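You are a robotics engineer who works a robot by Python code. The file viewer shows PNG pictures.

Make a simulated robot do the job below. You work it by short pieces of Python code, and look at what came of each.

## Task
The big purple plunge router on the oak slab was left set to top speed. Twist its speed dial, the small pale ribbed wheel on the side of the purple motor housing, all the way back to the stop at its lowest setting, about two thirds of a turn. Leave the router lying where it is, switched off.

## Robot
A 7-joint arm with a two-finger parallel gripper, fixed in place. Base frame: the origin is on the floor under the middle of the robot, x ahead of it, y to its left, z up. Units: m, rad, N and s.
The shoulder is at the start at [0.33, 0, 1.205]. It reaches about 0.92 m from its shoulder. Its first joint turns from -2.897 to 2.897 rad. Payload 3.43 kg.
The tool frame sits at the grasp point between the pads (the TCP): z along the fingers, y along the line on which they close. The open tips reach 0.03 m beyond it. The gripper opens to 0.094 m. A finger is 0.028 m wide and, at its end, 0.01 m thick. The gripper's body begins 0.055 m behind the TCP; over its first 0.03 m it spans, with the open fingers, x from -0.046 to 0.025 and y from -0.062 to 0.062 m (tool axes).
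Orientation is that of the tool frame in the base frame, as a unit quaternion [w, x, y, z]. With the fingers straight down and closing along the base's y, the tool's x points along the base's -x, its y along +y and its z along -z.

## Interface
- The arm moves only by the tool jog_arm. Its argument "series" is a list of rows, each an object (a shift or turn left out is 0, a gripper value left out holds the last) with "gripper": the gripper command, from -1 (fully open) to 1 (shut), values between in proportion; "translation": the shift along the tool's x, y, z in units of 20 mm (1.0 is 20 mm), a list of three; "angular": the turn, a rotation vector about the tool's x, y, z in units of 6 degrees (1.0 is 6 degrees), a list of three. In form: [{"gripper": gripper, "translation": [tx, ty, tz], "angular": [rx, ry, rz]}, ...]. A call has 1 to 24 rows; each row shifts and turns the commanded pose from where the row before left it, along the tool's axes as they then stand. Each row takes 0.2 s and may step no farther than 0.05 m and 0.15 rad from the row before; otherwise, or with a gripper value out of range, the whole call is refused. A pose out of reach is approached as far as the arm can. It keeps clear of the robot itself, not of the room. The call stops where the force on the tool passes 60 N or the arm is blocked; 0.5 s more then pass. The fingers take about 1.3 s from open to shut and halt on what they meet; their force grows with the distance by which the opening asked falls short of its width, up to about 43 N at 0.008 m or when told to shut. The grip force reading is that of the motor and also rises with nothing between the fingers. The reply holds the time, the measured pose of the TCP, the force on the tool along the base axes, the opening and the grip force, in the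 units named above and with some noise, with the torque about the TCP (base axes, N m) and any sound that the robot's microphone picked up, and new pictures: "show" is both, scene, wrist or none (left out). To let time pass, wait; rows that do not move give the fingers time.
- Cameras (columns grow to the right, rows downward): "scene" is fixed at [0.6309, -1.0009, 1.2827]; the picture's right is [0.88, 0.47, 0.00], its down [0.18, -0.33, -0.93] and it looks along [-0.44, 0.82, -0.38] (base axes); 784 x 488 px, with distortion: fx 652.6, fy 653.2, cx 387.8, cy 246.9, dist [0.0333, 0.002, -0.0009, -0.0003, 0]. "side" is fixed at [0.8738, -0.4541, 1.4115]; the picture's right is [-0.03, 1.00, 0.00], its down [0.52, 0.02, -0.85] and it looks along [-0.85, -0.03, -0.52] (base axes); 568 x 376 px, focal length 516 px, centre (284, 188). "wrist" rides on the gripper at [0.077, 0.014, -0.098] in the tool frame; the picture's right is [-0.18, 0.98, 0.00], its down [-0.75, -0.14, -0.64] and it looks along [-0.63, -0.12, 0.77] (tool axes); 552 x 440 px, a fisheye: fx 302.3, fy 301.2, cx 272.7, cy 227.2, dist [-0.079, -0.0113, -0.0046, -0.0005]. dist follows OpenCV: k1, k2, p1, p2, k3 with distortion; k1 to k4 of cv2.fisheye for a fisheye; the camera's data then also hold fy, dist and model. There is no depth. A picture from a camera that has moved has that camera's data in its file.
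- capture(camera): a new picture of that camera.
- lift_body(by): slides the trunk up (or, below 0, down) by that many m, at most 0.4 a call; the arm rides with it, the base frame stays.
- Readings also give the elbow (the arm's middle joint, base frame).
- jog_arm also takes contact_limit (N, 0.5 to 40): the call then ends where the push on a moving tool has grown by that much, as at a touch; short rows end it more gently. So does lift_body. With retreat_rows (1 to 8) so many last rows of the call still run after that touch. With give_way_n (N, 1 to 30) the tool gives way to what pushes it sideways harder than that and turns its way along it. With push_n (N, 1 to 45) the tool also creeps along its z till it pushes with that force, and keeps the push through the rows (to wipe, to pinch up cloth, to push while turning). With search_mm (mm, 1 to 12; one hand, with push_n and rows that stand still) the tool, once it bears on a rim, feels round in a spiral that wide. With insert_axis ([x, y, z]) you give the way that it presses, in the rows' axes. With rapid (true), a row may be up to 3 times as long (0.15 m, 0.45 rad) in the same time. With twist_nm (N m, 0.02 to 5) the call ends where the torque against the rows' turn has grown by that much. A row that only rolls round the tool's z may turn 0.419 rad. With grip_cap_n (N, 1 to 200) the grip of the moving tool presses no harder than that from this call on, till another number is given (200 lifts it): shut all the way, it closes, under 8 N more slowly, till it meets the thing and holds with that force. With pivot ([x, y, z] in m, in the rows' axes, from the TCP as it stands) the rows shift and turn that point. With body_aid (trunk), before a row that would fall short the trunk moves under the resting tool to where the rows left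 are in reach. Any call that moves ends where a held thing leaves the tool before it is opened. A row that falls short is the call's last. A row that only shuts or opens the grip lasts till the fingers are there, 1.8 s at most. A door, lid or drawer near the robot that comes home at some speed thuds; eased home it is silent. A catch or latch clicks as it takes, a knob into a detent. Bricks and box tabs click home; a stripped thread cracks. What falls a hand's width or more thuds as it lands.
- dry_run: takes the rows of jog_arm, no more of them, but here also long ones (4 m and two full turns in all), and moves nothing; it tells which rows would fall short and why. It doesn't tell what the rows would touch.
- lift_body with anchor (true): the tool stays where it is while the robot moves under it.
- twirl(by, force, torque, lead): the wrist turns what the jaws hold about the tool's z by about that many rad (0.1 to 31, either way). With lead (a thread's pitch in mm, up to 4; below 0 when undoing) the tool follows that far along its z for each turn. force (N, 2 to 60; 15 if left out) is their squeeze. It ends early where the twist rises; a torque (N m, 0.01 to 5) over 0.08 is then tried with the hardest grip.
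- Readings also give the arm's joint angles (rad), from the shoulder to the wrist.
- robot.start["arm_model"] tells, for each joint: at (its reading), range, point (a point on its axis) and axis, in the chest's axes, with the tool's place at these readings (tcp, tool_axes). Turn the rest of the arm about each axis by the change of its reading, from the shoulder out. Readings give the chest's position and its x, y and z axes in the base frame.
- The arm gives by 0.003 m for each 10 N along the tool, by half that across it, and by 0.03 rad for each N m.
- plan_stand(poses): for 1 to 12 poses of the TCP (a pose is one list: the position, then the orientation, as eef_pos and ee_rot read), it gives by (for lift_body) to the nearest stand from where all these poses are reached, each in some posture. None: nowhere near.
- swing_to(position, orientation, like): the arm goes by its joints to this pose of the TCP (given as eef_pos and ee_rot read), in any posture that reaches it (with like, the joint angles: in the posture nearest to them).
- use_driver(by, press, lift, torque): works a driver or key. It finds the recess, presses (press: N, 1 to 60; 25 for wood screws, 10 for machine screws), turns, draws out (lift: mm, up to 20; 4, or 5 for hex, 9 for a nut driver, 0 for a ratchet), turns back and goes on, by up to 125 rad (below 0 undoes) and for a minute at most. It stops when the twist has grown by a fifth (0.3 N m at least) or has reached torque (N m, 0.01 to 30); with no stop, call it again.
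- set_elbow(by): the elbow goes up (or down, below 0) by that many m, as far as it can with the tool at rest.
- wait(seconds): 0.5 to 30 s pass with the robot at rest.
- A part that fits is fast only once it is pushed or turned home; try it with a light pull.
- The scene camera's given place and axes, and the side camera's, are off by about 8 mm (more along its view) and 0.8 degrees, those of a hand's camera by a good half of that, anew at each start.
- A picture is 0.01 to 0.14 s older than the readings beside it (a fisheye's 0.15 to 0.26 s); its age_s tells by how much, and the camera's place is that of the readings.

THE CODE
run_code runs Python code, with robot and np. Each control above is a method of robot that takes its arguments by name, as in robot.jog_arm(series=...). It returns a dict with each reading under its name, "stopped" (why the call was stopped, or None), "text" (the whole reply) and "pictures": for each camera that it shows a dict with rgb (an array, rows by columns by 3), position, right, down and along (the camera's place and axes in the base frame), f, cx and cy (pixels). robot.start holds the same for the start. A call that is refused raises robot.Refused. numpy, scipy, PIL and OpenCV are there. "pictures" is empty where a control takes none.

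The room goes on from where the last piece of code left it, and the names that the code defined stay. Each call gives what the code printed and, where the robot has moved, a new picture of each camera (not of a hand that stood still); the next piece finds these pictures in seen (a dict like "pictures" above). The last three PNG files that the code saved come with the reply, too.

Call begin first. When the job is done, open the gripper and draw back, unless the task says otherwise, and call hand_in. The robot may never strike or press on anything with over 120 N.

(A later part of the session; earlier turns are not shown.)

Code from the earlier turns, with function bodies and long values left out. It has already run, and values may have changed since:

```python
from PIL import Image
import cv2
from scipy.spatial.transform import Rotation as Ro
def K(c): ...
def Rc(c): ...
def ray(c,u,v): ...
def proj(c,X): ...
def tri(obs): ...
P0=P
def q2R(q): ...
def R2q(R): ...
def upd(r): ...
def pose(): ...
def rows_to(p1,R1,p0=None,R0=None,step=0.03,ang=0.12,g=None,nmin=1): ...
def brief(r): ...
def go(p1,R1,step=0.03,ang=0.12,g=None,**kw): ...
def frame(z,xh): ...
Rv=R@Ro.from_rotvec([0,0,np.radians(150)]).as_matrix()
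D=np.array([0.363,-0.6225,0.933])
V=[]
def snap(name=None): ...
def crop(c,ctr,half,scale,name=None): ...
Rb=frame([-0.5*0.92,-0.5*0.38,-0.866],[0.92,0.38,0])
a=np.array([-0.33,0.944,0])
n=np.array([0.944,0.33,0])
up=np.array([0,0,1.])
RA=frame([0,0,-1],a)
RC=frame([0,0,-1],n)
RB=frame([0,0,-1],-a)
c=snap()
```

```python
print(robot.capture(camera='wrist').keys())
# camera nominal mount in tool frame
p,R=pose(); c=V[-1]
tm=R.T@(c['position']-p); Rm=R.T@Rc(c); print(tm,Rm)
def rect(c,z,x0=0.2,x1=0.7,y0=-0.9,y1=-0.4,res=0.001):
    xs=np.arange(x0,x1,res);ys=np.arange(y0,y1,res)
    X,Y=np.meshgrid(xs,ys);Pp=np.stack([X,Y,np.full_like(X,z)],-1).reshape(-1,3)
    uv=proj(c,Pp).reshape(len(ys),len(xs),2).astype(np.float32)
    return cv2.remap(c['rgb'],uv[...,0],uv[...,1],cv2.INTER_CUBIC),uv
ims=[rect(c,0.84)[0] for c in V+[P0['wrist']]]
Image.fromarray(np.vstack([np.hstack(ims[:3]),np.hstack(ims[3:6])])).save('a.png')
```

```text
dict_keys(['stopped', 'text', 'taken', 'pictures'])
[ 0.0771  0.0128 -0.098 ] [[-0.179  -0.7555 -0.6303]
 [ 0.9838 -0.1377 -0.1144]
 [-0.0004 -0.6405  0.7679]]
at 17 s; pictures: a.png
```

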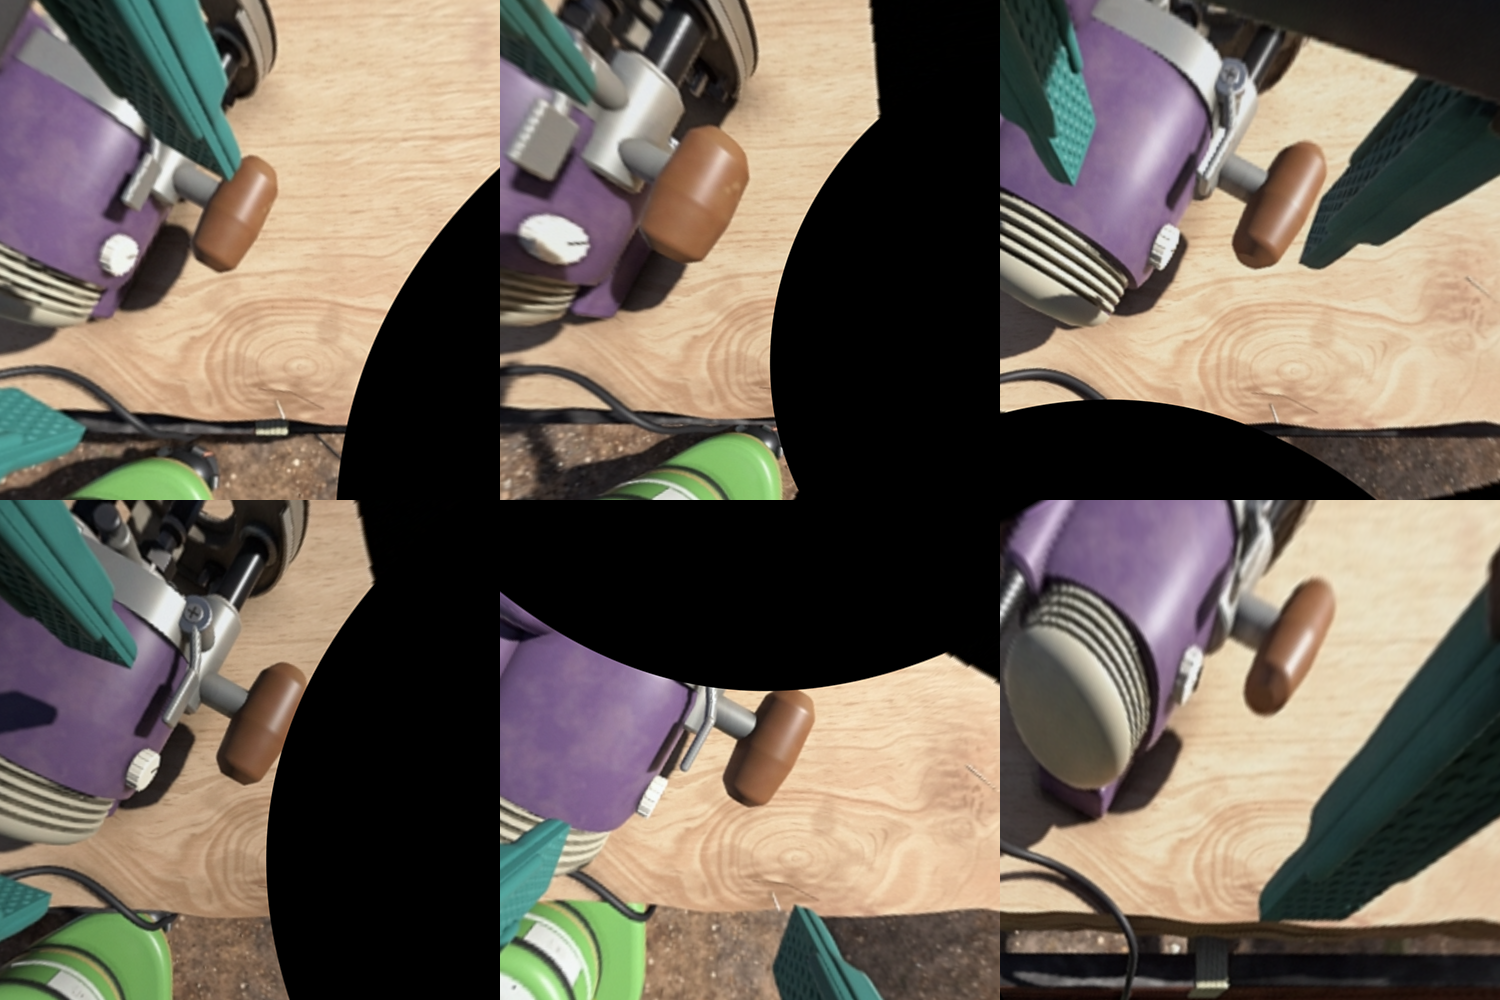

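```python
from scipy.optimize import least_squares
def hp(im):
    g=cv2.cvtColor(im,cv2.COLOR_RGB2GRAY).astype(np.float32)
    return cv2.GaussianBlur(g,(0,0),1.0)-cv2.GaussianBlur(g,(0,0),5)
def woodmask(im):
    f=cv2.GaussianBlur(im,(0,0),1).astype(float)
    return ((f[...,0]>130)&(f[...,0]-f[...,2]>25)&(f[...,1]/(f[...,0]+1)>0.66)&(f[...,1]>f[...,2])).astype(np.uint8)
RR=[rect(c,0.845) for c in V]
H=[hp(x[0]) for x in RR]; M=[cv2.erode(woodmask(x[0]),np.ones((33,33),np.uint8)) for x in RR]
matches=[]
for i in range(len(V)):
  for j in range(i+1,len(V)):
    cnt=0;ds=[]
    for y in range(40,410,14):
      for x in range(40,460,14):
        if not(M[i][y,x] and M[j][y,x]): continue
        T=H[i][y-14:y+15,x-14:x+15]; W=H[j][y-32:y+33,x-32:x+33]
        gx=cv2.Sobel(T,cv2.CV_32F,1,0);gy=cv2.Sobel(T,cv2.CV_32F,0,1)
        ev=np.linalg.eigvalsh([[np.mean(gx*gx),np.mean(gx*gy)],[np.mean(gx*gy),np.mean(gy*gy)]])
        if ev[0]/ev[1]<0.15: continue
        s=cv2.matchTemplate(W,T,cv2.TM_CCOEFF_NORMED); _,mx,_,(bx,by)=cv2.minMaxLoc(s)
        if mx<0.75 or min(bx,by)<1 or max(bx,by)>35: continue
        dx=0.5*(s[by,bx-1]-s[by,bx+1])/(s[by,bx-1]-2*mx+s[by,bx+1]); dy=0.5*(s[by-1,bx]-s[by+1,bx])/(s[by-1,bx]-2*mx+s[by+1,bx])
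        d=np.array([bx-18+dx,by-18+dy])
        X1=np.array([0.2+x*.001,-0.9+y*.001,0.845]);X2=X1+np.array([d[0],d[1],0])*.001
        matches.append((i,j,proj(V[i],X1)[0],proj(V[j],X2)[0]));cnt+=1;ds.append(d)
    print(i,j,cnt,np.median(ds,0) if ds else None)
def dialhull(c,ctr,half=30,sc=6):
    im,box=crop(c,ctr,half,sc); f=np.array(im).astype(float)
    g=f[...,1]; 
    m=((g>165)&(f[...,0]-f[...,2]<32)&(f[...,0]-g<14)&(f[...,2]-g<8)).astype(np.uint8)
    m=cv2.morphologyEx(m,cv2.MORPH_CLOSE,np.ones((9,9),np.uint8))
    m=cv2.morphologyEx(m,cv2.MORPH_OPEN,np.ones((7,7),np.uint8))
    nl,lab,st,ce=cv2.connectedComponentsWithStats(m)
    k=1+np.argmin([np.linalg.norm(ce[i]-half*sc)+ (1e3 if st[i,4]<2000 else 0) for i in range(1,nl)])
    pts=np.argwhere(lab==k)[:,::-1].astype(np.int32)
    h=cv2.convexHull(pts)
    o=np.array(im); cv2.polylines(o,[h],True,(255,0,0),1)
    return (h[:,0]+0.5)/sc-0.5+np.array(box[:2]),o
HU=[dialhull(c,proj(c,D)[0]) for c in V]
Image.fromarray(np.hstack([h[1] for h in HU])).save('a.png')
```

```text
0 1 61 [2.6547 0.0484]
0 2 61 [-8.792   4.0038]
0 3 43 [-0.796  -3.6624]
0 4 55 [ -6.8012 -10.6577]
1 2 34 [-12.3916   4.879 ]
1 3 40 [-4.3869 -3.0328]
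1 4 26 [-10.3868  -9.3501]
2 3 28 [ 7.9579 -7.6494]
2 4 105 [  1.3567 -14.5309]
3 4 24 [-5.853  -7.0452]
at 17 s; pictures: a.png
```

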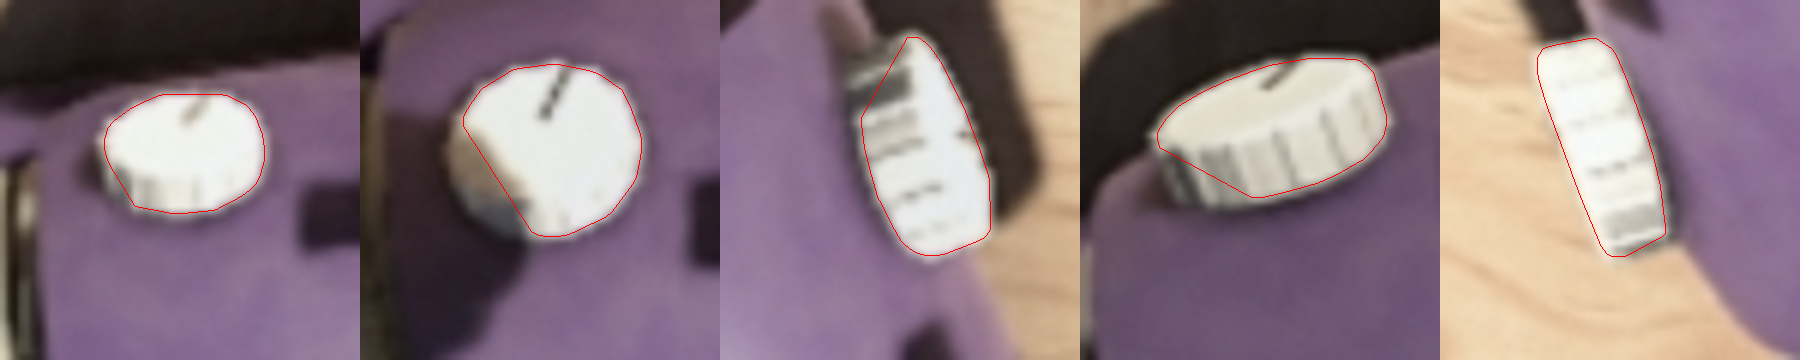

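```python
OUT=[[(100,143),(108,118),(135,102),(165,92),(225,93),(253,106),(265,135),(265,165),(248,193),(215,211),(178,215),(135,207),(108,180)],
[(446,155),(455,118),(480,88),(513,68),(555,63),(597,72),(630,102),(643,145),(636,183),(610,217),(565,237),(525,238),(485,224),(457,195)],
[(848,75),(875,48),(912,35),(940,60),(968,120),(990,180),(992,232),(960,248),(930,257),(900,240),(870,175),(853,120)],
[(1150,138),(1185,103),(1250,72),(1310,57),(1355,58),(1377,72),(1388,120),(1360,155),(1310,185),(1260,203),(1210,208),(1175,198)],
[(1537,52),(1595,36),(1620,62),(1650,135),(1668,200),(1670,238),(1615,259),(1600,243),(1568,155),(1540,80)]]
def cv(i,pts):
    b=np.round(proj(V[i],D)[0])-30
    return (np.array(pts,float)-[360*i,0]+0.5)/6-0.5+b
OUTp=[cv(i,o) for i,o in enumerate(OUT)]
PIN={0:cv(0,[(186,124)])[0],1:cv(1,[(544,118)])[0],3:cv(3,[(1265,88)])[0]}
def corr(c,m,e=None):
    R0=Rc(c); R1=R0@Ro.from_rotvec(m[3:6]).as_matrix(); p1=np.array(c['position'])+R0@m[:3]
    if e is not None: R1=Ro.from_rotvec(e[3:]).as_matrix()@R1; p1=p1+e[:3]
    d=dict(c); d.update(position=p1,right=R1[:,0],down=R1[:,1],along=R1[:,2]); return d
def nvec(az,el): return np.array([np.cos(az)*np.cos(el),np.sin(az)*np.cos(el),np.sin(el)])
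th=np.linspace(0,2*np.pi,72,endpoint=False)
def circ(C,nn,r):
    F=frame(nn,[0,0,1] if abs(nn[2])<0.9 else [1,0,0]); return C+r*(np.outer(np.cos(th),F[:,0])+np.outer(np.sin(th),F[:,1]))
from scipy.spatial import ConvexHull
def sd(uv,pts):
    E=ConvexHull(uv).equations; return (pts@E[:,:2].T+E[:,2]).max(1)
def camrays(c,uv):
    q=cv2.fisheye.undistortPoints(np.array(uv,float)[None],K(c),np.array(c['dist']))[0]
    return np.c_[q,np.ones(len(q))]
mi=np.array([m[0] for m in matches]);mj=np.array([m[1] for m in matches])
qi=camrays(V[0],[m[2] for m in matches]);qj=camrays(V[0],[m[3] for m in matches])
def res(x):
    m=x[:6];zs=x[6];C=x[7:10];nn=nvec(x[10],x[11]);r,t=x[12:14];pa,pr=x[14:16];e=x[16:].reshape(-1,6)
    cs=[corr(c,m,e[i]) for i,c in enumerate(V[:5])]
    Rs=np.array([Rc(c) for c in cs]);ps=np.array([c['position'] for c in cs])
    def hit(ii,q):
        d=np.einsum('nij,nj->ni',Rs[ii],q);o=ps[ii];return (o+d*((zs-o[:,2])/d[:,2])[:,None])[:,:2]
    out=[((hit(mi,qi)-hit(mj,qj))/0.001).ravel()]
    pts=np.vstack([circ(C,nn,r),circ(C-t*nn,nn,r)])
    for i,c in enumerate(cs): out.append(sd(proj(c,pts),OUTp[i])/0.4)
    F=frame(nn,[0,0,1]);Pp=C+pr*(np.cos(pa)*F[:,0]+np.sin(pa)*F[:,1])
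    for i,uv in PIN.items(): out.append((proj(cs[i],Pp)[0]-uv)/0.4)
    out+= [m[:3]/0.004,m[3:]/0.008,(e[:,:3]/0.0004).ravel(),(e[:,3:]/0.0015).ravel()]
    return np.concatenate(out)
x0=np.r_[np.zeros(6),0.845,D,0.4,0,0.015,0.01,3.0,0.005,np.zeros(30)]
sol=least_squares(res,x0,loss='soft_l1',x_scale=0.003)
x=sol.x;print(sol.cost,len(sol.fun),np.median(abs(sol.fun)))
sig=np.sqrt(np.diag(np.linalg.inv(sol.jac.T@sol.jac)))
print('mount',x[:6],sig[:6]);print('slab',x[6],sig[6]);print('C',x[7:10],sig[7:10],'az el',np.degrees(x[10:12]),np.degrees(sig[10:12]),'r t',x[12:14],'ptr',np.degrees(x[14]),x[15]);print(x[16:].reshape(-1,6))
MM=x[:6].copy();C=x[7:10].copy();n=nvec(x[10],x[11]);ZS=x[6];VC=[corr(c,MM,x[16+6*i:22+6*i]) for i,c in enumerate(V)]
ims=[]
for c in VC:
    im,b=crop(c,proj(c,C)[0],30,6);o=np.array(im)
    for cc in (C,C-x[13]*n):
        uv=(proj(c,circ(cc,n,x[12]))-b[:2]+0.5)*6-0.5;cv2.polylines(o,[np.round(uv).astype(np.int32)],True,(255,0,0),1)
    ims.append(o)
Image.fromarray(np.hstack(ims)).save('a.png')
```

```text
53.28478010492234 1057 0.12744240750539593
mount [ 0.0004  0.0048  0.0033 -0.0004 -0.0022  0.0007] [0.0005 0.0011 0.0018 0.0013 0.0027 0.003 ]
slab 0.8389501967300487 0.0014996539527194477
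C [ 0.3695 -0.6199  0.9365] [0.0004 0.0004 0.0014] az el [27.4718  2.0853] [0.6481 1.2371] r t [0.0145 0.0082] ptr 161.53641016752272 0.0031866766684753222
[[ 0.0001 -0.0007 -0.      0.0004 -0.0004  0.0004]
 [ 0.      0.      0.0001 -0.0013  0.0004  0.0014]
 [ 0.      0.0001 -0.0003 -0.0006  0.0009  0.0002]
 [-0.0002  0.0006 -0.0001  0.0011  0.0002 -0.0009]
 [ 0.     -0.0001  0.0003 -0.0007  0.0006 -0.0004]]
at 17 s; pictures: a.png
```

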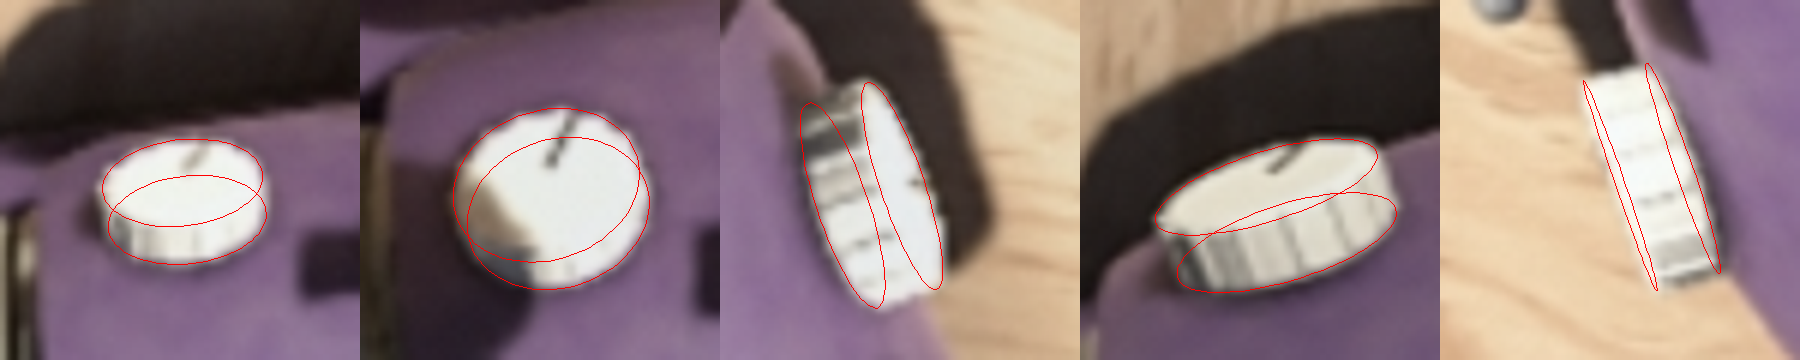

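```python
n=nvec(np.radians(27.5),0); a=np.cross(up,n); FD=np.array([n,a,up]).T
def W(q): return C+np.array(q)@FD.T
def L(X): return (np.array(X)-C)@FD
def planeview(c,axis,val,r1,r2,res=0.0004):
    u=np.arange(r1[0],r1[1],res);v=np.arange(r2[1],r2[0],-res);U,Vv=np.meshgrid(u,v)
    Q=np.zeros(U.shape+(3,));o=[k for k in range(3) if k!=axis];Q[...,o[0]]=U;Q[...,o[1]]=Vv;Q[...,axis]=val
    uv=proj(c,W(Q.reshape(-1,3))).reshape(U.shape+(2,)).astype(np.float32)
    im=cv2.remap(c['rgb'],uv[...,0],uv[...,1],cv2.INTER_CUBIC).copy()
    for g in np.arange(-0.2,0.2,0.02):
        X=int(round((g-r1[0])/res));Y=int(round((r2[1]-g)/res));col=(255,0,0) if abs(g)<1e-6 else (0,200,255)
        cv2.line(im,(X,0),(X,im.shape[0]),col,1);cv2.line(im,(0,Y),(im.shape[1],Y),col,1)
    return im
ims=[planeview(VC[i],2,-0.005,(-0.04,0.12),(-0.14,0.06)) for i in (0,2,3,4)]
Image.fromarray(np.hstack(ims)).save('a.png')
for c in VC: print(L(c['position']))
# fingertips
p,R=pose()
c=VC[4]
im=np.array(Image.fromarray(c['rgb']).crop((60,100,500,320)).resize((1760,880),Image.BICUBIC))
for cc,col in ((V[4],(255,255,0)),(corr(V[4],MM),(255,0,0))):
  pt=cc['position'] if False else None
  Rt=Rc(V[4])@Rm.T; pt=V[4]['position']-Rt@np.array([0.077,0.014,-0.098])
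  for s in (-1,1):
    for z in (0.03,0.0):
      Q=np.array([[0.014,s*0.047,z],[-0.014,s*0.047,z],[-0.014,s*0.057,z],[0.014,s*0.057,z]])
      uv=(proj(cc,pt+Q@Rt.T)-[60,100]+0.5)*4-0.5
      cv2.polylines(im,[np.round(uv).astype(np.int32)],True,col,1)
Image.fromarray(im).save('b.png')
```

```text
[ 0.167  -0.003   0.2823]
[ 0.217  -0.0332  0.1707]
[0.0378 0.0743 0.2197]
[ 0.0634 -0.0145  0.2195]
[ 0.0013 -0.0628  0.2201]
at 17 s; pictures: a.png, b.png
```

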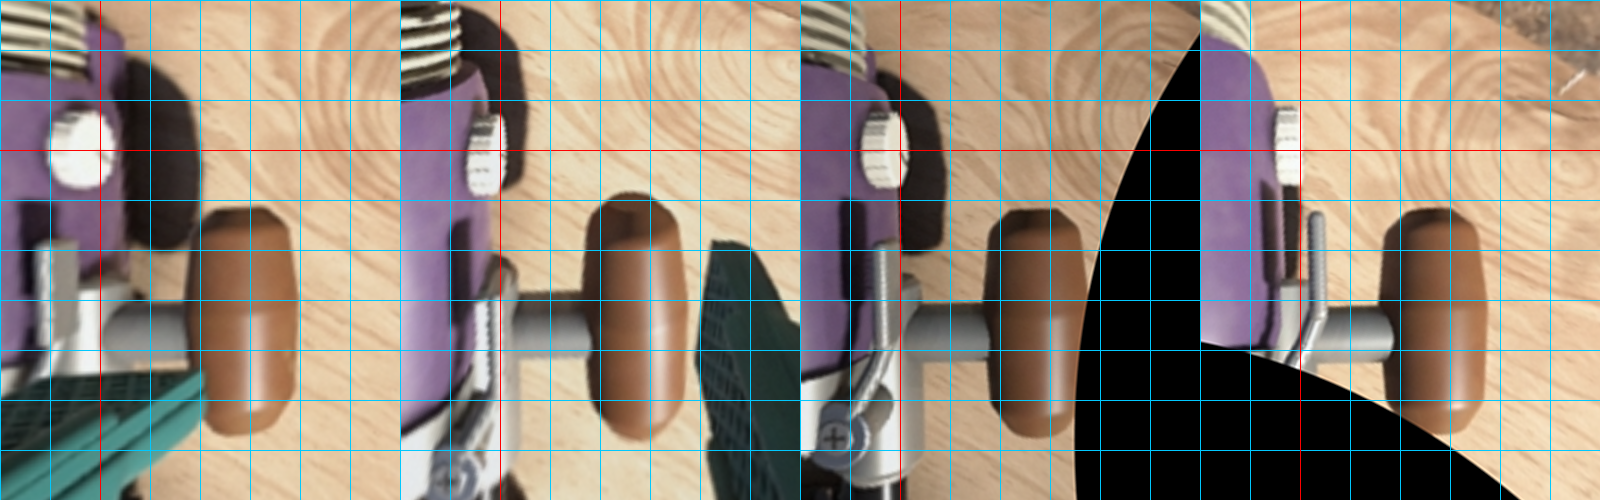

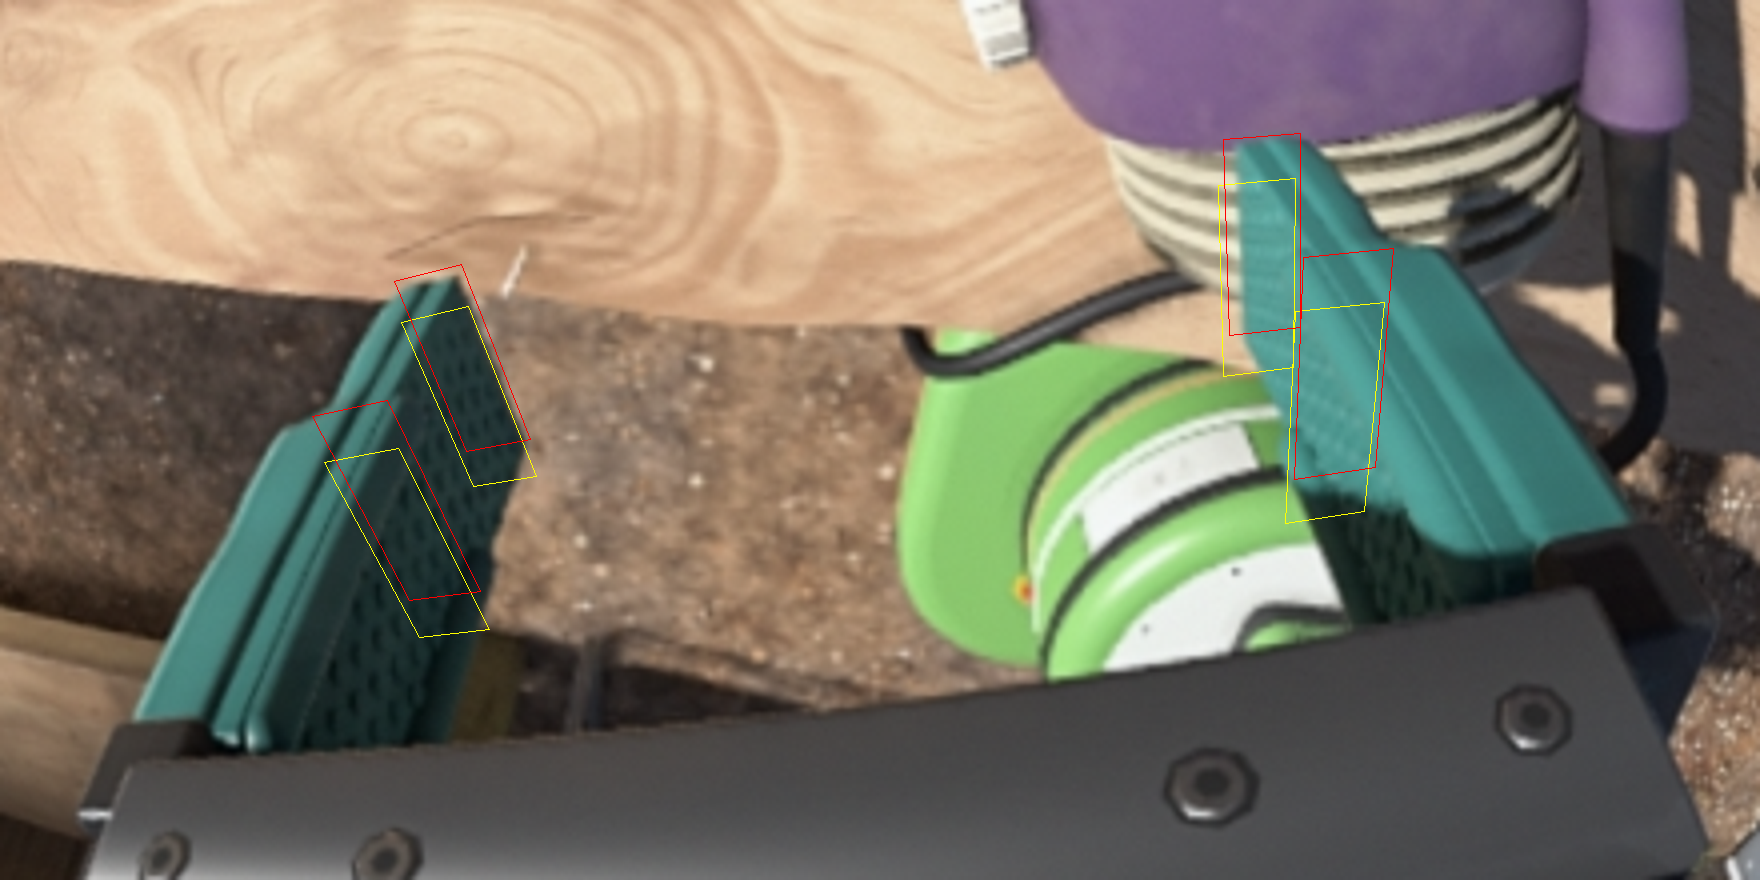

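```python
AM=robot.start['arm_model']; QA=np.array(AM['at']); QR=np.array(AM['range'])
CH=np.array(robot.start['chest position'])
def fk(q,ch=None):
    ch=CH if ch is None else ch
    R=np.eye(3);t=np.zeros(3);Ts=[];pts=[];axs=[]
    for i in range(7):
        p=np.array(AM['point'][i]);ax=np.array(AM['axis'][i]);ax=ax/np.linalg.norm(ax)
        pts.append(R@p+t+ch);axs.append(R@ax)
        Ri=Ro.from_rotvec(ax*(q[i]-QA[i])).as_matrix()
        t=t+R@(p-Ri@p);R=R@Ri;Ts.append((R.copy(),t+ch))
    return R@np.array(AM['tcp'])+t+ch,R@np.array(AM['tool_axes']).T,np.array(pts),np.array(axs)
r=upd(robot.wait(seconds=0.5));print(r['text'])
q=np.array(r['joint angles']);p,R,pts,axs=fk(q,np.array(r['chest position']));print(p,R,pts,axs)
outs=[]
for nm in ('scene','side'):
    c=robot.capture(camera=nm)['pictures'][nm]
    im=np.array(Image.fromarray(c['rgb']).resize((c['rgb'].shape[1]*2,c['rgb'].shape[0]*2),Image.BICUBIC))
    def ln(A,B,col):
        uv=np.round(proj(c,[A,B])*2).astype(int);cv2.line(im,tuple(map(int,uv[0])),tuple(map(int,uv[1])),col,1)
    for i in range(2,6): ln(pts[i],pts[i+1],(255,0,0))
    ln(pts[6],p,(255,0,0))
    for k in np.arange(-0.12,0.121,0.02):
        uv=np.round(proj(c,pts[5]+k*axs[5])[0]*2).astype(int);cv2.circle(im,tuple(map(int,uv)),3,(0,255,0) if k>0 else (0,0,255),-1)
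    Image.fromarray(im).save(nm+'_m.png')
```

```text
time: 17.9
eef_pos: [0.3873, -0.6037, 1.0578]
ee_rot: [0.001, 0.816, -0.577, 0.0]
ft_force: [0.3, 0.0, 0.1]
mean force: [-0.2, 0.22, 0.14]
torque: [0.01, -0.01, -0.02]
finger_gap: 0.0941
gripper_force: 0.1
joint angles: [0.885, 1.611, 1.463, 1.07, -1.557, -1.682, 2.416]
elbow: [0.5337, -0.3084, 1.2252]
trunk travel left (down, up): [-0.401, 0.209]
chest position: [0.3306, -0.001, 1.2074]
chest axes: [[1.0, 0.0, -0.0001], [0.0, 1.0, 0.0001], [0.0001, -0.0001, 1.0]]
[ 0.3875 -0.6043  1.0585] [[ 0.3335 -0.9428 -0.0034]
 [-0.9428 -0.3334 -0.0016]
 [ 0.0004  0.0037 -1.    ]] [[ 0.3304 -0.0009  1.3077]
 [ 0.3304 -0.0009  1.2077]
 [ 0.4008 -0.087   1.2122]
 [ 0.5362 -0.3113  1.2267]
 [ 0.5316 -0.4224  1.238 ]
 [ 0.3882 -0.604   1.2635]
 [ 0.3879 -0.6041  1.1935]] [[ 0.0002 -0.0001 -1.    ]
 [-0.774  -0.6332 -0.0001]
 [ 0.6327 -0.7733  0.0403]
 [-0.0578 -0.0991 -0.9934]
 [-0.3736 -0.9206  0.1136]
 [-0.9265  0.3763  0.0026]
 [-0.0034 -0.0016 -1.    ]]
at 18 s; pictures: scene, wrist, side, scene_m.png, side_m.png
```

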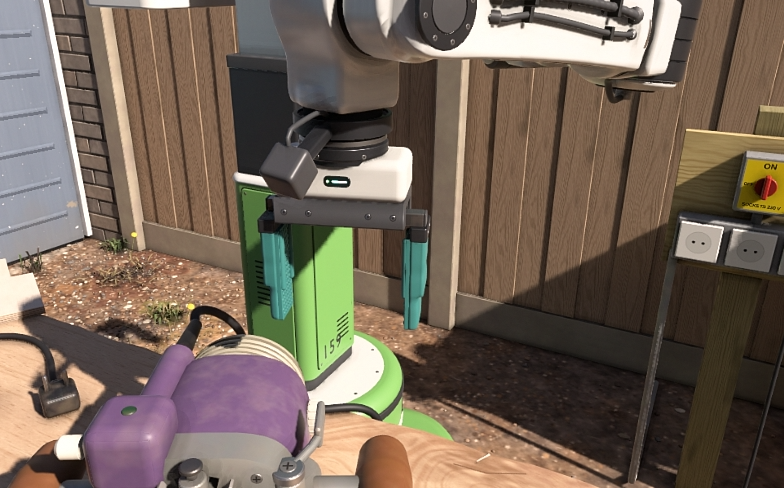

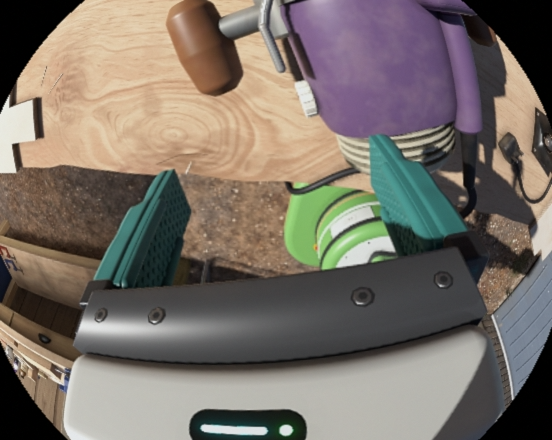

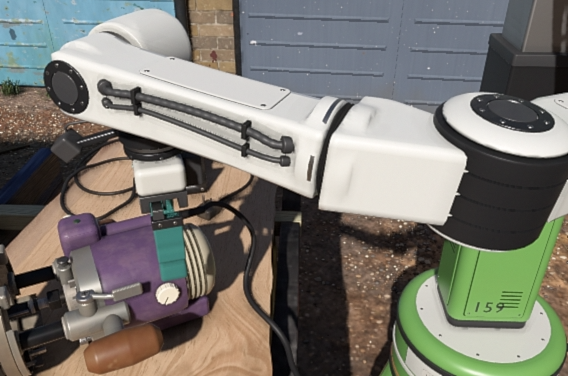

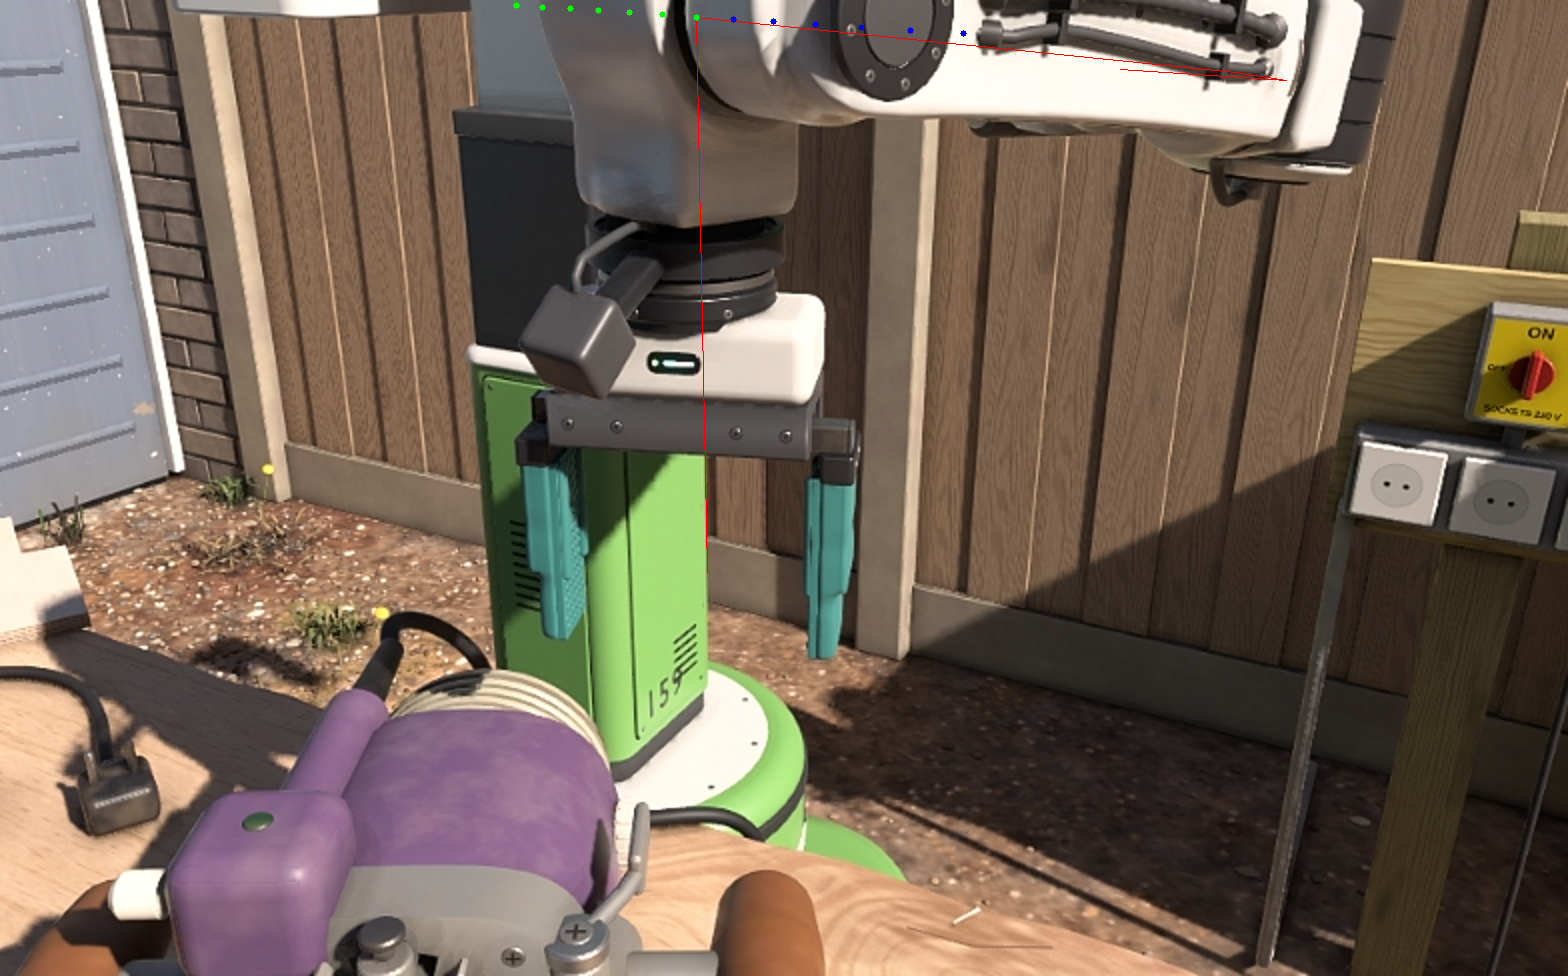

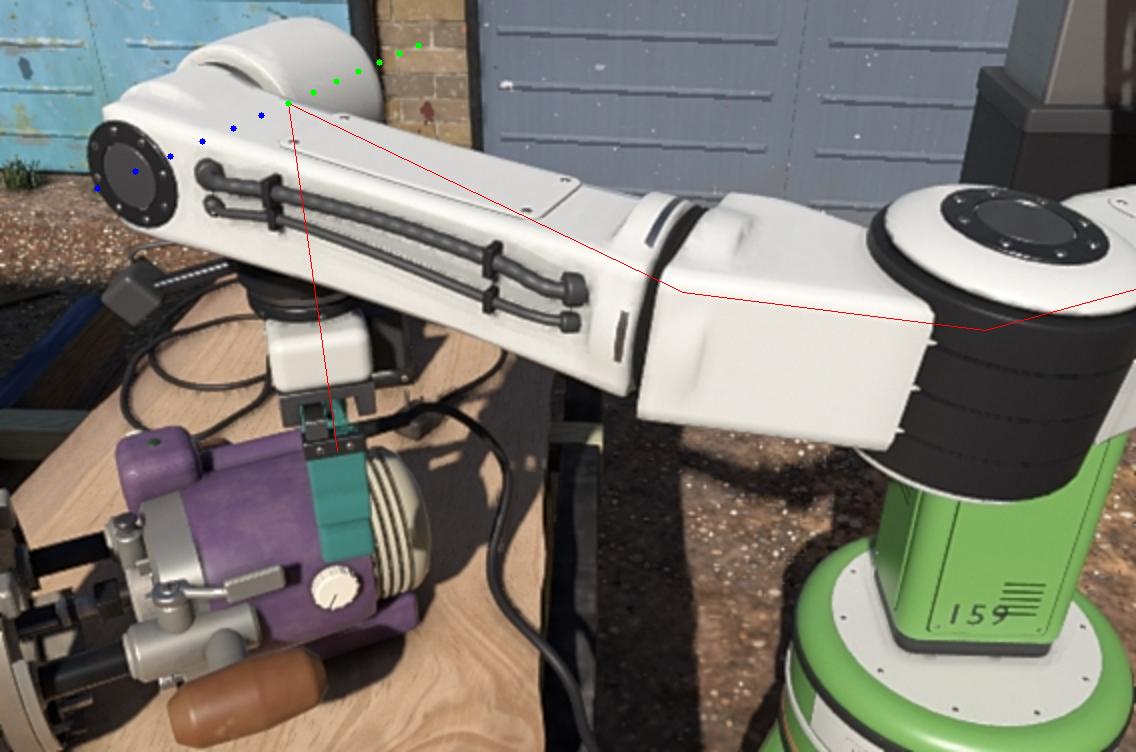

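```python
def ik(pT,RT,q0,ch,fix=None):
    def f(q):
        p,R,_,_=fk(q,ch)
        return np.r_[(p-pT)*10,Ro.from_matrix(RT.T@R).as_rotvec(),1e-3*(q-q0)]
    s=least_squares(f,np.clip(q0,QR[:,0]+1e-3,QR[:,1]-1e-3),bounds=(QR[:,0],QR[:,1]),max_nfev=60)
    return s.x,np.linalg.norm(s.fun[:6])
def cyl(A,B,r,k=5):
    d=B-A;d=d/np.linalg.norm(d);return np.vstack([circ(A+(B-A)*t,d,r)[::3] for t in np.linspace(0,1,k)])
def armpts(q,ch):
    p,R,P_,A_=fk(q,ch);w=P_[5];x6=A_[5]
    return {'hous':cyl(w,w+0.078*x6,0.045),'fend':cyl(w,w-0.102*x6,0.04),'fore':cyl(P_[4],w-0.065*x6,0.05,10),'elb':cyl(P_[3]-0.065*A_[3],P_[3]+0.065*A_[3],0.06),'neck':cyl(w,P_[6],0.05)}
def clear(q,ch):
    o={}
    for k,X in armpts(q,ch).items():
        dz=X[:,2]-ZS;dy=np.maximum(X[:,1]-(-0.42),0)
        o[k]=round(float(np.where(dy>0,np.hypot(np.maximum(dz,0),dy),dz).min()),3)
    return o
RG=frame(-n,a);PG=C+0.023*n
rng=np.random.default_rng(0)
SOL=[]
for dz in (0,-0.1,-0.2,-0.3):
    ch=CH+[0,0,dz];ss=[]
    for it in range(40):
        q,e=ik(PG,RG,rng.uniform(QR[:,0],QR[:,1])*0.8,ch)
        if e<2e-3: ss.append((min(clear(q,ch).values()),q))
    ss.sort(key=lambda s:(np.sign(s[1][5]),-s[0]))
    print('dz',dz,len(ss))
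    for cl,q in ss:
        P_=fk(q,ch);print(np.round(q,2),clear(q,ch),'elbow',np.round(P_[2][3],2),'ax6',np.round(P_[3][5],2));SOL.append((dz,q))
```

```text
.205, 'neck': 0.048} elbow [ 0.64 -0.2   1.03] ax6 [-0.06  0.12 -0.99]
[ 0.46  1.65  1.68  1.44 -0.19  0.77 -3.  ] {'hous': 0.014, 'fend': 0.092, 'fore': 0.112, 'elb': 0.205, 'neck': 0.048} elbow [ 0.64 -0.2   1.03] ax6 [-0.06  0.12 -0.99]
[ 0.46  1.65  1.68  1.44 -0.19  0.77 -3.  ] {'hous': 0.014, 'fend': 0.092, 'fore': 0.112, 'elb': 0.205, 'neck': 0.048} elbow [ 0.64 -0.2   1.03] ax6 [-0.06  0.12 -0.99]
[ 0.48  1.68  1.72  1.42 -0.26  0.79 -2.95] {'hous': 0.013, 'fend': 0.09, 'fore': 0.112, 'elb': 0.209, 'neck': 0.048} elbow [ 0.64 -0.2   1.04] ax6 [-0.09  0.17 -0.98]
[ 0.49  1.72  1.78  1.4  -0.35  0.81 -2.9 ] {'hous': 0.011, 'fend': 0.088, 'fore': 0.111, 'elb': 0.214, 'neck': 0.048} elbow [ 0.64 -0.21  1.05] ax6 [-0.11  0.22 -0.97]
[0.57 0.95 0.86 1.68 1.15 1.03 2.39] {'hous': 0.01, 'fend': 0.07, 'fore': 0.034, 'elb': 0.148, 'neck': 0.048} elbow [ 0.58 -0.2   0.81] ax6 [ 0.32 -0.61 -0.73]
[0.42 1.33 1.32 1.59 0.53 0.75 2.77] {'hous': 0.009, 'fend': 0.083, 'fore': 0.083, 'elb': 0.173, 'neck': 0.048} elbow [ 0.65 -0.18  0.92] ax6 [ 0.17 -0.32 -0.93]
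[ 1.44  2.06 -2.57  1.28 -2.    1.85 -2.5 ] {'hous': 0.008, 'fend': 0.074, 'fore': 0.109, 'elb': 0.238, 'neck': 0.048} elbow [ 0.39 -0.34  1.15] ax6 [-0.27  0.53 -0.8 ]
[0.49 1.06 1.03 1.66 0.98 0.92 2.47] {'hous': 0.008, 'fend': 0.073, 'fore': 0.048, 'elb': 0.159, 'neck': 0.048} elbow [ 0.61 -0.19  0.84] ax6 [ 0.29 -0.55 -0.78]
[1.05 0.74 0.12 1.7  1.55 1.48 2.28] {'hous': 0.013, 'fend': 0.067, 'fore': 0.002, 'elb': 0.096, 'neck': 0.048} elbow [ 0.46 -0.24  0.75] ax6 [ 0.35 -0.67 -0.65]
[ 1.25  0.74 -0.17  1.7   1.67  1.63  2.29] {'hous': 0.012, 'fend': 0.067, 'fore': -0.005, 'elb': 0.076, 'neck': 0.048} elbow [ 0.42 -0.26  0.76] ax6 [ 0.35 -0.67 -0.66]
[ 1.44  0.79 -0.44  1.69  1.8   1.78  2.31] {'hous': 0.012, 'fend': 0.068, 'fore': -0.017, 'elb': 0.056, 'neck': 0.048} elbow [ 0.38 -0.28  0.77] ax6 [ 0.34 -0.65 -0.68]
dz -0.3 36
[ 0.44  1.85  1.95  1.63  2.45 -0.78  0.56] {'hous': 0.074, 'fend': -0.01, 'fore': -0.004, 'elb': 0.209, 'neck': 0.047} elbow [ 0.64 -0.18  0.99] ax6 [ 0.24 -0.47  0.85]
[ 0.42  1.74  1.84  1.59  2.67 -0.73  0.4 ] {'hous': 0.08, 'fend': -0.012, 'fore': -0.011, 'elb': 0.194, 'neck': 0.047} elbow [ 0.65 -0.18  0.96] ax6 [ 0.18 -0.35  0.92]
[ 0.42  1.65  1.74  1.55  2.86 -0.72  0.26] {'hous': 0.086, 'fend': -0.011, 'fore': -0.015, 'elb': 0.184, 'neck': 0.047} elbow [ 0.65 -0.19  0.93] ax6 [ 0.12 -0.23  0.97]
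[ 0.59  1.18  1.06  1.34 -2.36 -0.98 -0.43] {'hous': 0.079, 'fend': -0.012, 'fore': -0.052, 'elb': 0.124, 'neck': 0.047} elbow [ 0.6  -0.22  0.78] ax6 [-0.19  0.37  0.91]
[ 0.61  1.16  1.01  1.33 -2.3  -1.01 -0.46] {'hous': 0.077, 'fend': -0.012, 'fore': -0.063, 'elb': 0.12, 'neck': 0.047} elbow [ 0.6  -0.23  0.77] ax6 [-0.21  0.4   0.9 ]
[ 0.64  1.13  0.95  1.32 -2.24 -1.04 -0.49] {'hous': 0.076, 'fend': -0.011, 'fore': -0.066, 'elb': 0.114, 'neck': 0.047} elbow [ 0.59 -0.23  0.77] ax6 [-0.22  0.42  0.88]
[ 0.7   1.07  0.8   1.31 -2.11 -1.12 -0.54] {'hous': 0.074, 'fend': -0.011, 'fore': -0.072, 'elb': 0.102, 'neck': 0.047} elbow [ 0.57 -0.24  0.75] ax6 [-0.24  0.46  0.86]
[ 0.77  1.03  0.65  1.29 -1.99 -1.2  -0.58] {'hous': 0.073, 'fend': -0.01, 'fore': -0.089, 'elb': 0.091, 'neck': 0.047} elbow [ 0.55 -0.25  0.74] ax6 [-0.25  0.49  0.83]
[ 0.88  0.98  0.45  1.28 -1.84 -1.31 -0.62] {'hous': 0.071, 'fend': -0.009, 'fore': -0.094, 'elb': 0.076, 'neck': 0.047} elbow [ 0.53 -0.26  0.73] ax6 [-0.27  0.52  0.81]
[ 0.89  0.98  0.43  1.28 -1.83 -1.32 -0.62] {'hous': 0.071, 'fend': -0.009, 'fore': -0.095, 'elb': 0.075, 'neck': 0.047} elbow [ 0.52 -0.26  0.73] ax6 [-0.27  0.52  0.81]
[ 1.02  0.95  0.19  1.28 -1.67 -1.44 -0.64] {'hous': 0.07, 'fend': -0.008, 'fore': -0.113, 'elb': 0.059, 'neck': 0.047} elbow [ 0.49 -0.28  0.72] ax6 [-0.28  0.53  0.8 ]
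[ 1.07  0.94  0.1   1.28 -1.61 -1.49 -0.65] {'hous': 0.07, 'fend': -0.008, 'fore': -0.114, 'elb': 0.053, 'neck': 0.047} elbow [ 0.48 -0.29  0.72] ax6 [-0.28  0.53  0.8 ]
[ 1.38  0.98 -0.46  1.29 -1.25 -1.78 -0.61] {'hous': 0.072, 'fend': -0.009, 'fore': -0.122, 'elb': 0.02, 'neck': 0.047} elbow [ 0.41 -0.32  0.73] ax6 [-0.26  0.51  0.82]
[ 1.29  0.96 -0.29  1.28 -1.36 -1.69 -0.63] {'hous': 0.071, 'fend': -0.008, 'fore': -0.126, 'elb': 0.029, 'neck': 0.047} elbow [ 0.43 -0.31  0.72] ax6 [-0.27  0.52  0.81]
[ 1.29  0.96 -0.3   1.28 -1.36 -1.69 -0.63] {'hous': 0.071, 'fend': -0.009, 'fore': -0.126, 'elb': 0.029, 'neck': 0.047} elbow [ 0.43 -0.31  0.72] ax6 [-0.27  0.52  0.81]
[ 1.28  0.96 -0.28  1.28 -1.37 -1.68 -0.63] {'hous': 0.071, 'fend': -0.008, 'fore': -0.127, 'elb': 0.03, 'neck': 0.047} elbow [ 0.43 -0.31  0.72] ax6 [-0.27  0.52  0.81]
[ 1.24  0.95 -0.21  1.28 -1.42 -1.65 -0.64] {'hous': 0.071, 'fend': -0.008, 'fore': -0.128, 'elb': 0.034, 'neck': 0.047} elbow [ 0.44 -0.3   0.72] ax6 [-0.27  0.53  0.8 ]
[ 0.48  1.91  1.75  1.4  -0.46  0.84 -3.  ] {'hous': 0.014, 'fend': 0.092, 'fore': 0.112, 'elb': 0.203, 'neck': 0.048} elbow [ 0.63 -0.2   1.02] ax6 [-0.06  0.12 -0.99]
[ 0.48  1.91  1.75  1.4  -0.46  0.84 -3.  ] {'hous': 0.014, 'fend': 0.092, 'fore': 0.112, 'elb': 0.203, 'neck': 0.048} elbow [ 0.63 -0.2   1.02] ax6 [-0.06  0.12 -0.99]
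[ 0.48  1.92  1.76  1.39 -0.48  0.85 -2.99] {'hous': 0.014, 'fend': 0.091, 'fore': 0.112, 'elb': 0.204, 'neck': 0.048} elbow [ 0.62 -0.2   1.02] ax6 [-0.07  0.14 -0.99]
[ 0.48  1.91  1.75  1.4  -0.46  0.84 -3.  ] {'hous': 0.014, 'fend': 0.092, 'fore': 0.112, 'elb': 0.203, 'neck': 0.048} elbow [ 0.63 -0.2   1.02] ax6 [-0.06  0.12 -0.99]
[-2.55 -1.13 -2.33  1.69  1.11  1.    2.22] {'hous': 0.014, 'fend': 0.066, 'fore': 0.018, 'elb': 0.124, 'neck': 0.048} elbow [ 0.6  -0.22  0.77] ax6 [ 0.37 -0.71 -0.61]
[ 0.51  1.96  1.84  1.37 -0.58  0.89 -2.93] {'hous': 0.012, 'fend': 0.089, 'fore': 0.112, 'elb': 0.211, 'neck': 0.048} elbow [ 0.62 -0.2   1.04] ax6 [-0.1   0.19 -0.98]
[ 0.52  1.99  1.89  1.36 -0.64  0.91 -2.89] {'hous': 0.011, 'fend': 0.088, 'fore': 0.112, 'elb': 0.215, 'neck': 0.048} elbow [ 0.61 -0.2   1.05] ax6 [-0.11  0.22 -0.97]
[0.47 1.33 1.08 1.65 0.78 0.81 2.42] {'hous': 0.009, 'fend': 0.071, 'fore': 0.047, 'elb': 0.147, 'neck': 0.048} elbow [ 0.64 -0.19  0.84] ax6 [ 0.31 -0.59 -0.75]
[0.43 1.51 1.26 1.58 0.42 0.73 2.66] {'hous': 0.008, 'fend': 0.079, 'fore': 0.074, 'elb': 0.159, 'neck': 0.048} elbow [ 0.65 -0.19  0.9 ] ax6 [ 0.21 -0.41 -0.89]
[ 1.59  2.16 -2.27  1.31 -2.16  1.96 -2.73] {'hous': 0.008, 'fend': 0.082, 'fore': 0.111, 'elb': 0.183, 'neck': 0.048} elbow [ 0.35 -0.32  1.09] ax6 [-0.19  0.36 -0.92]
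[0.92 0.93 0.3  1.71 1.46 1.36 2.11] {'hous': 0.019, 'fend': 0.063, 'fore': -0.022, 'elb': 0.077, 'neck': 0.048} elbow [ 0.51 -0.26  0.71] ax6 [ 0.4  -0.76 -0.51]
[0.95 0.92 0.26 1.71 1.48 1.39 2.1 ] {'hous': 0.019, 'fend': 0.063, 'fore': -0.022, 'elb': 0.074, 'neck': 0.048} elbow [ 0.51 -0.26  0.71] ax6 [ 0.4  -0.76 -0.51]
[ 1.15  0.9  -0.02  1.71  1.62  1.56  2.1 ] {'hous': 0.019, 'fend': 0.063, 'fore': -0.045, 'elb': 0.052, 'neck': 0.048} elbow [ 0.46 -0.29  0.7 ] ax6 [ 0.4  -0.77 -0.5 ]
[ 1.26  0.91 -0.18  1.71  1.69  1.66  2.11] {'hous': 0.019, 'fend': 0.063, 'fore': -0.064, 'elb': 0.04, 'neck': 0.048} elbow [ 0.43 -0.3   0.71] ax6 [ 0.4  -0.76 -0.51]
[ 1.2   0.9  -0.09  1.71  1.65  1.6   2.1 ] {'hous': 0.019, 'fend': 0.063, 'fore': -0.065, 'elb': 0.046, 'neck': 0.048} elbow [ 0.45 -0.29  0.7 ] ax6 [ 0.4  -0.76 -0.51]
[-1.61 -1.01  2.57  1.7   1.92  1.92  2.17] {'hous': 0.016, 'fend': 0.065, 'fore': -0.069, 'elb': 0.012, 'neck': 0.048} elbow [ 0.36 -0.33  0.74] ax6 [ 0.38 -0.73 -0.57]
[-1.61 -1.01  2.57  1.7   1.92  1.92  2.17] {'hous': 0.016, 'fend': 0.065, 'fore': -0.069, 'elb': 0.012, 'neck': 0.048} elbow [ 0.36 -0.33  0.74] ax6 [ 0.38 -0.73 -0.57]
[-1.61 -1.01  2.57  1.7   1.92  1.92  2.17] {'hous': 0.016, 'fend': 0.065, 'fore': -0.069, 'elb': 0.012, 'neck': 0.048} elbow [ 0.36 -0.33  0.74] ax6 [ 0.38 -0.73 -0.57]
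[ 1.36  0.93 -0.31  1.71  1.76  1.75  2.12] {'hous': 0.018, 'fend': 0.063, 'fore': -0.08, 'elb': 0.03, 'neck': 0.048} elbow [ 0.41 -0.31  0.71] ax6 [ 0.39 -0.76 -0.52]
at 18 s; pictures: none, as the robot has not moved
```

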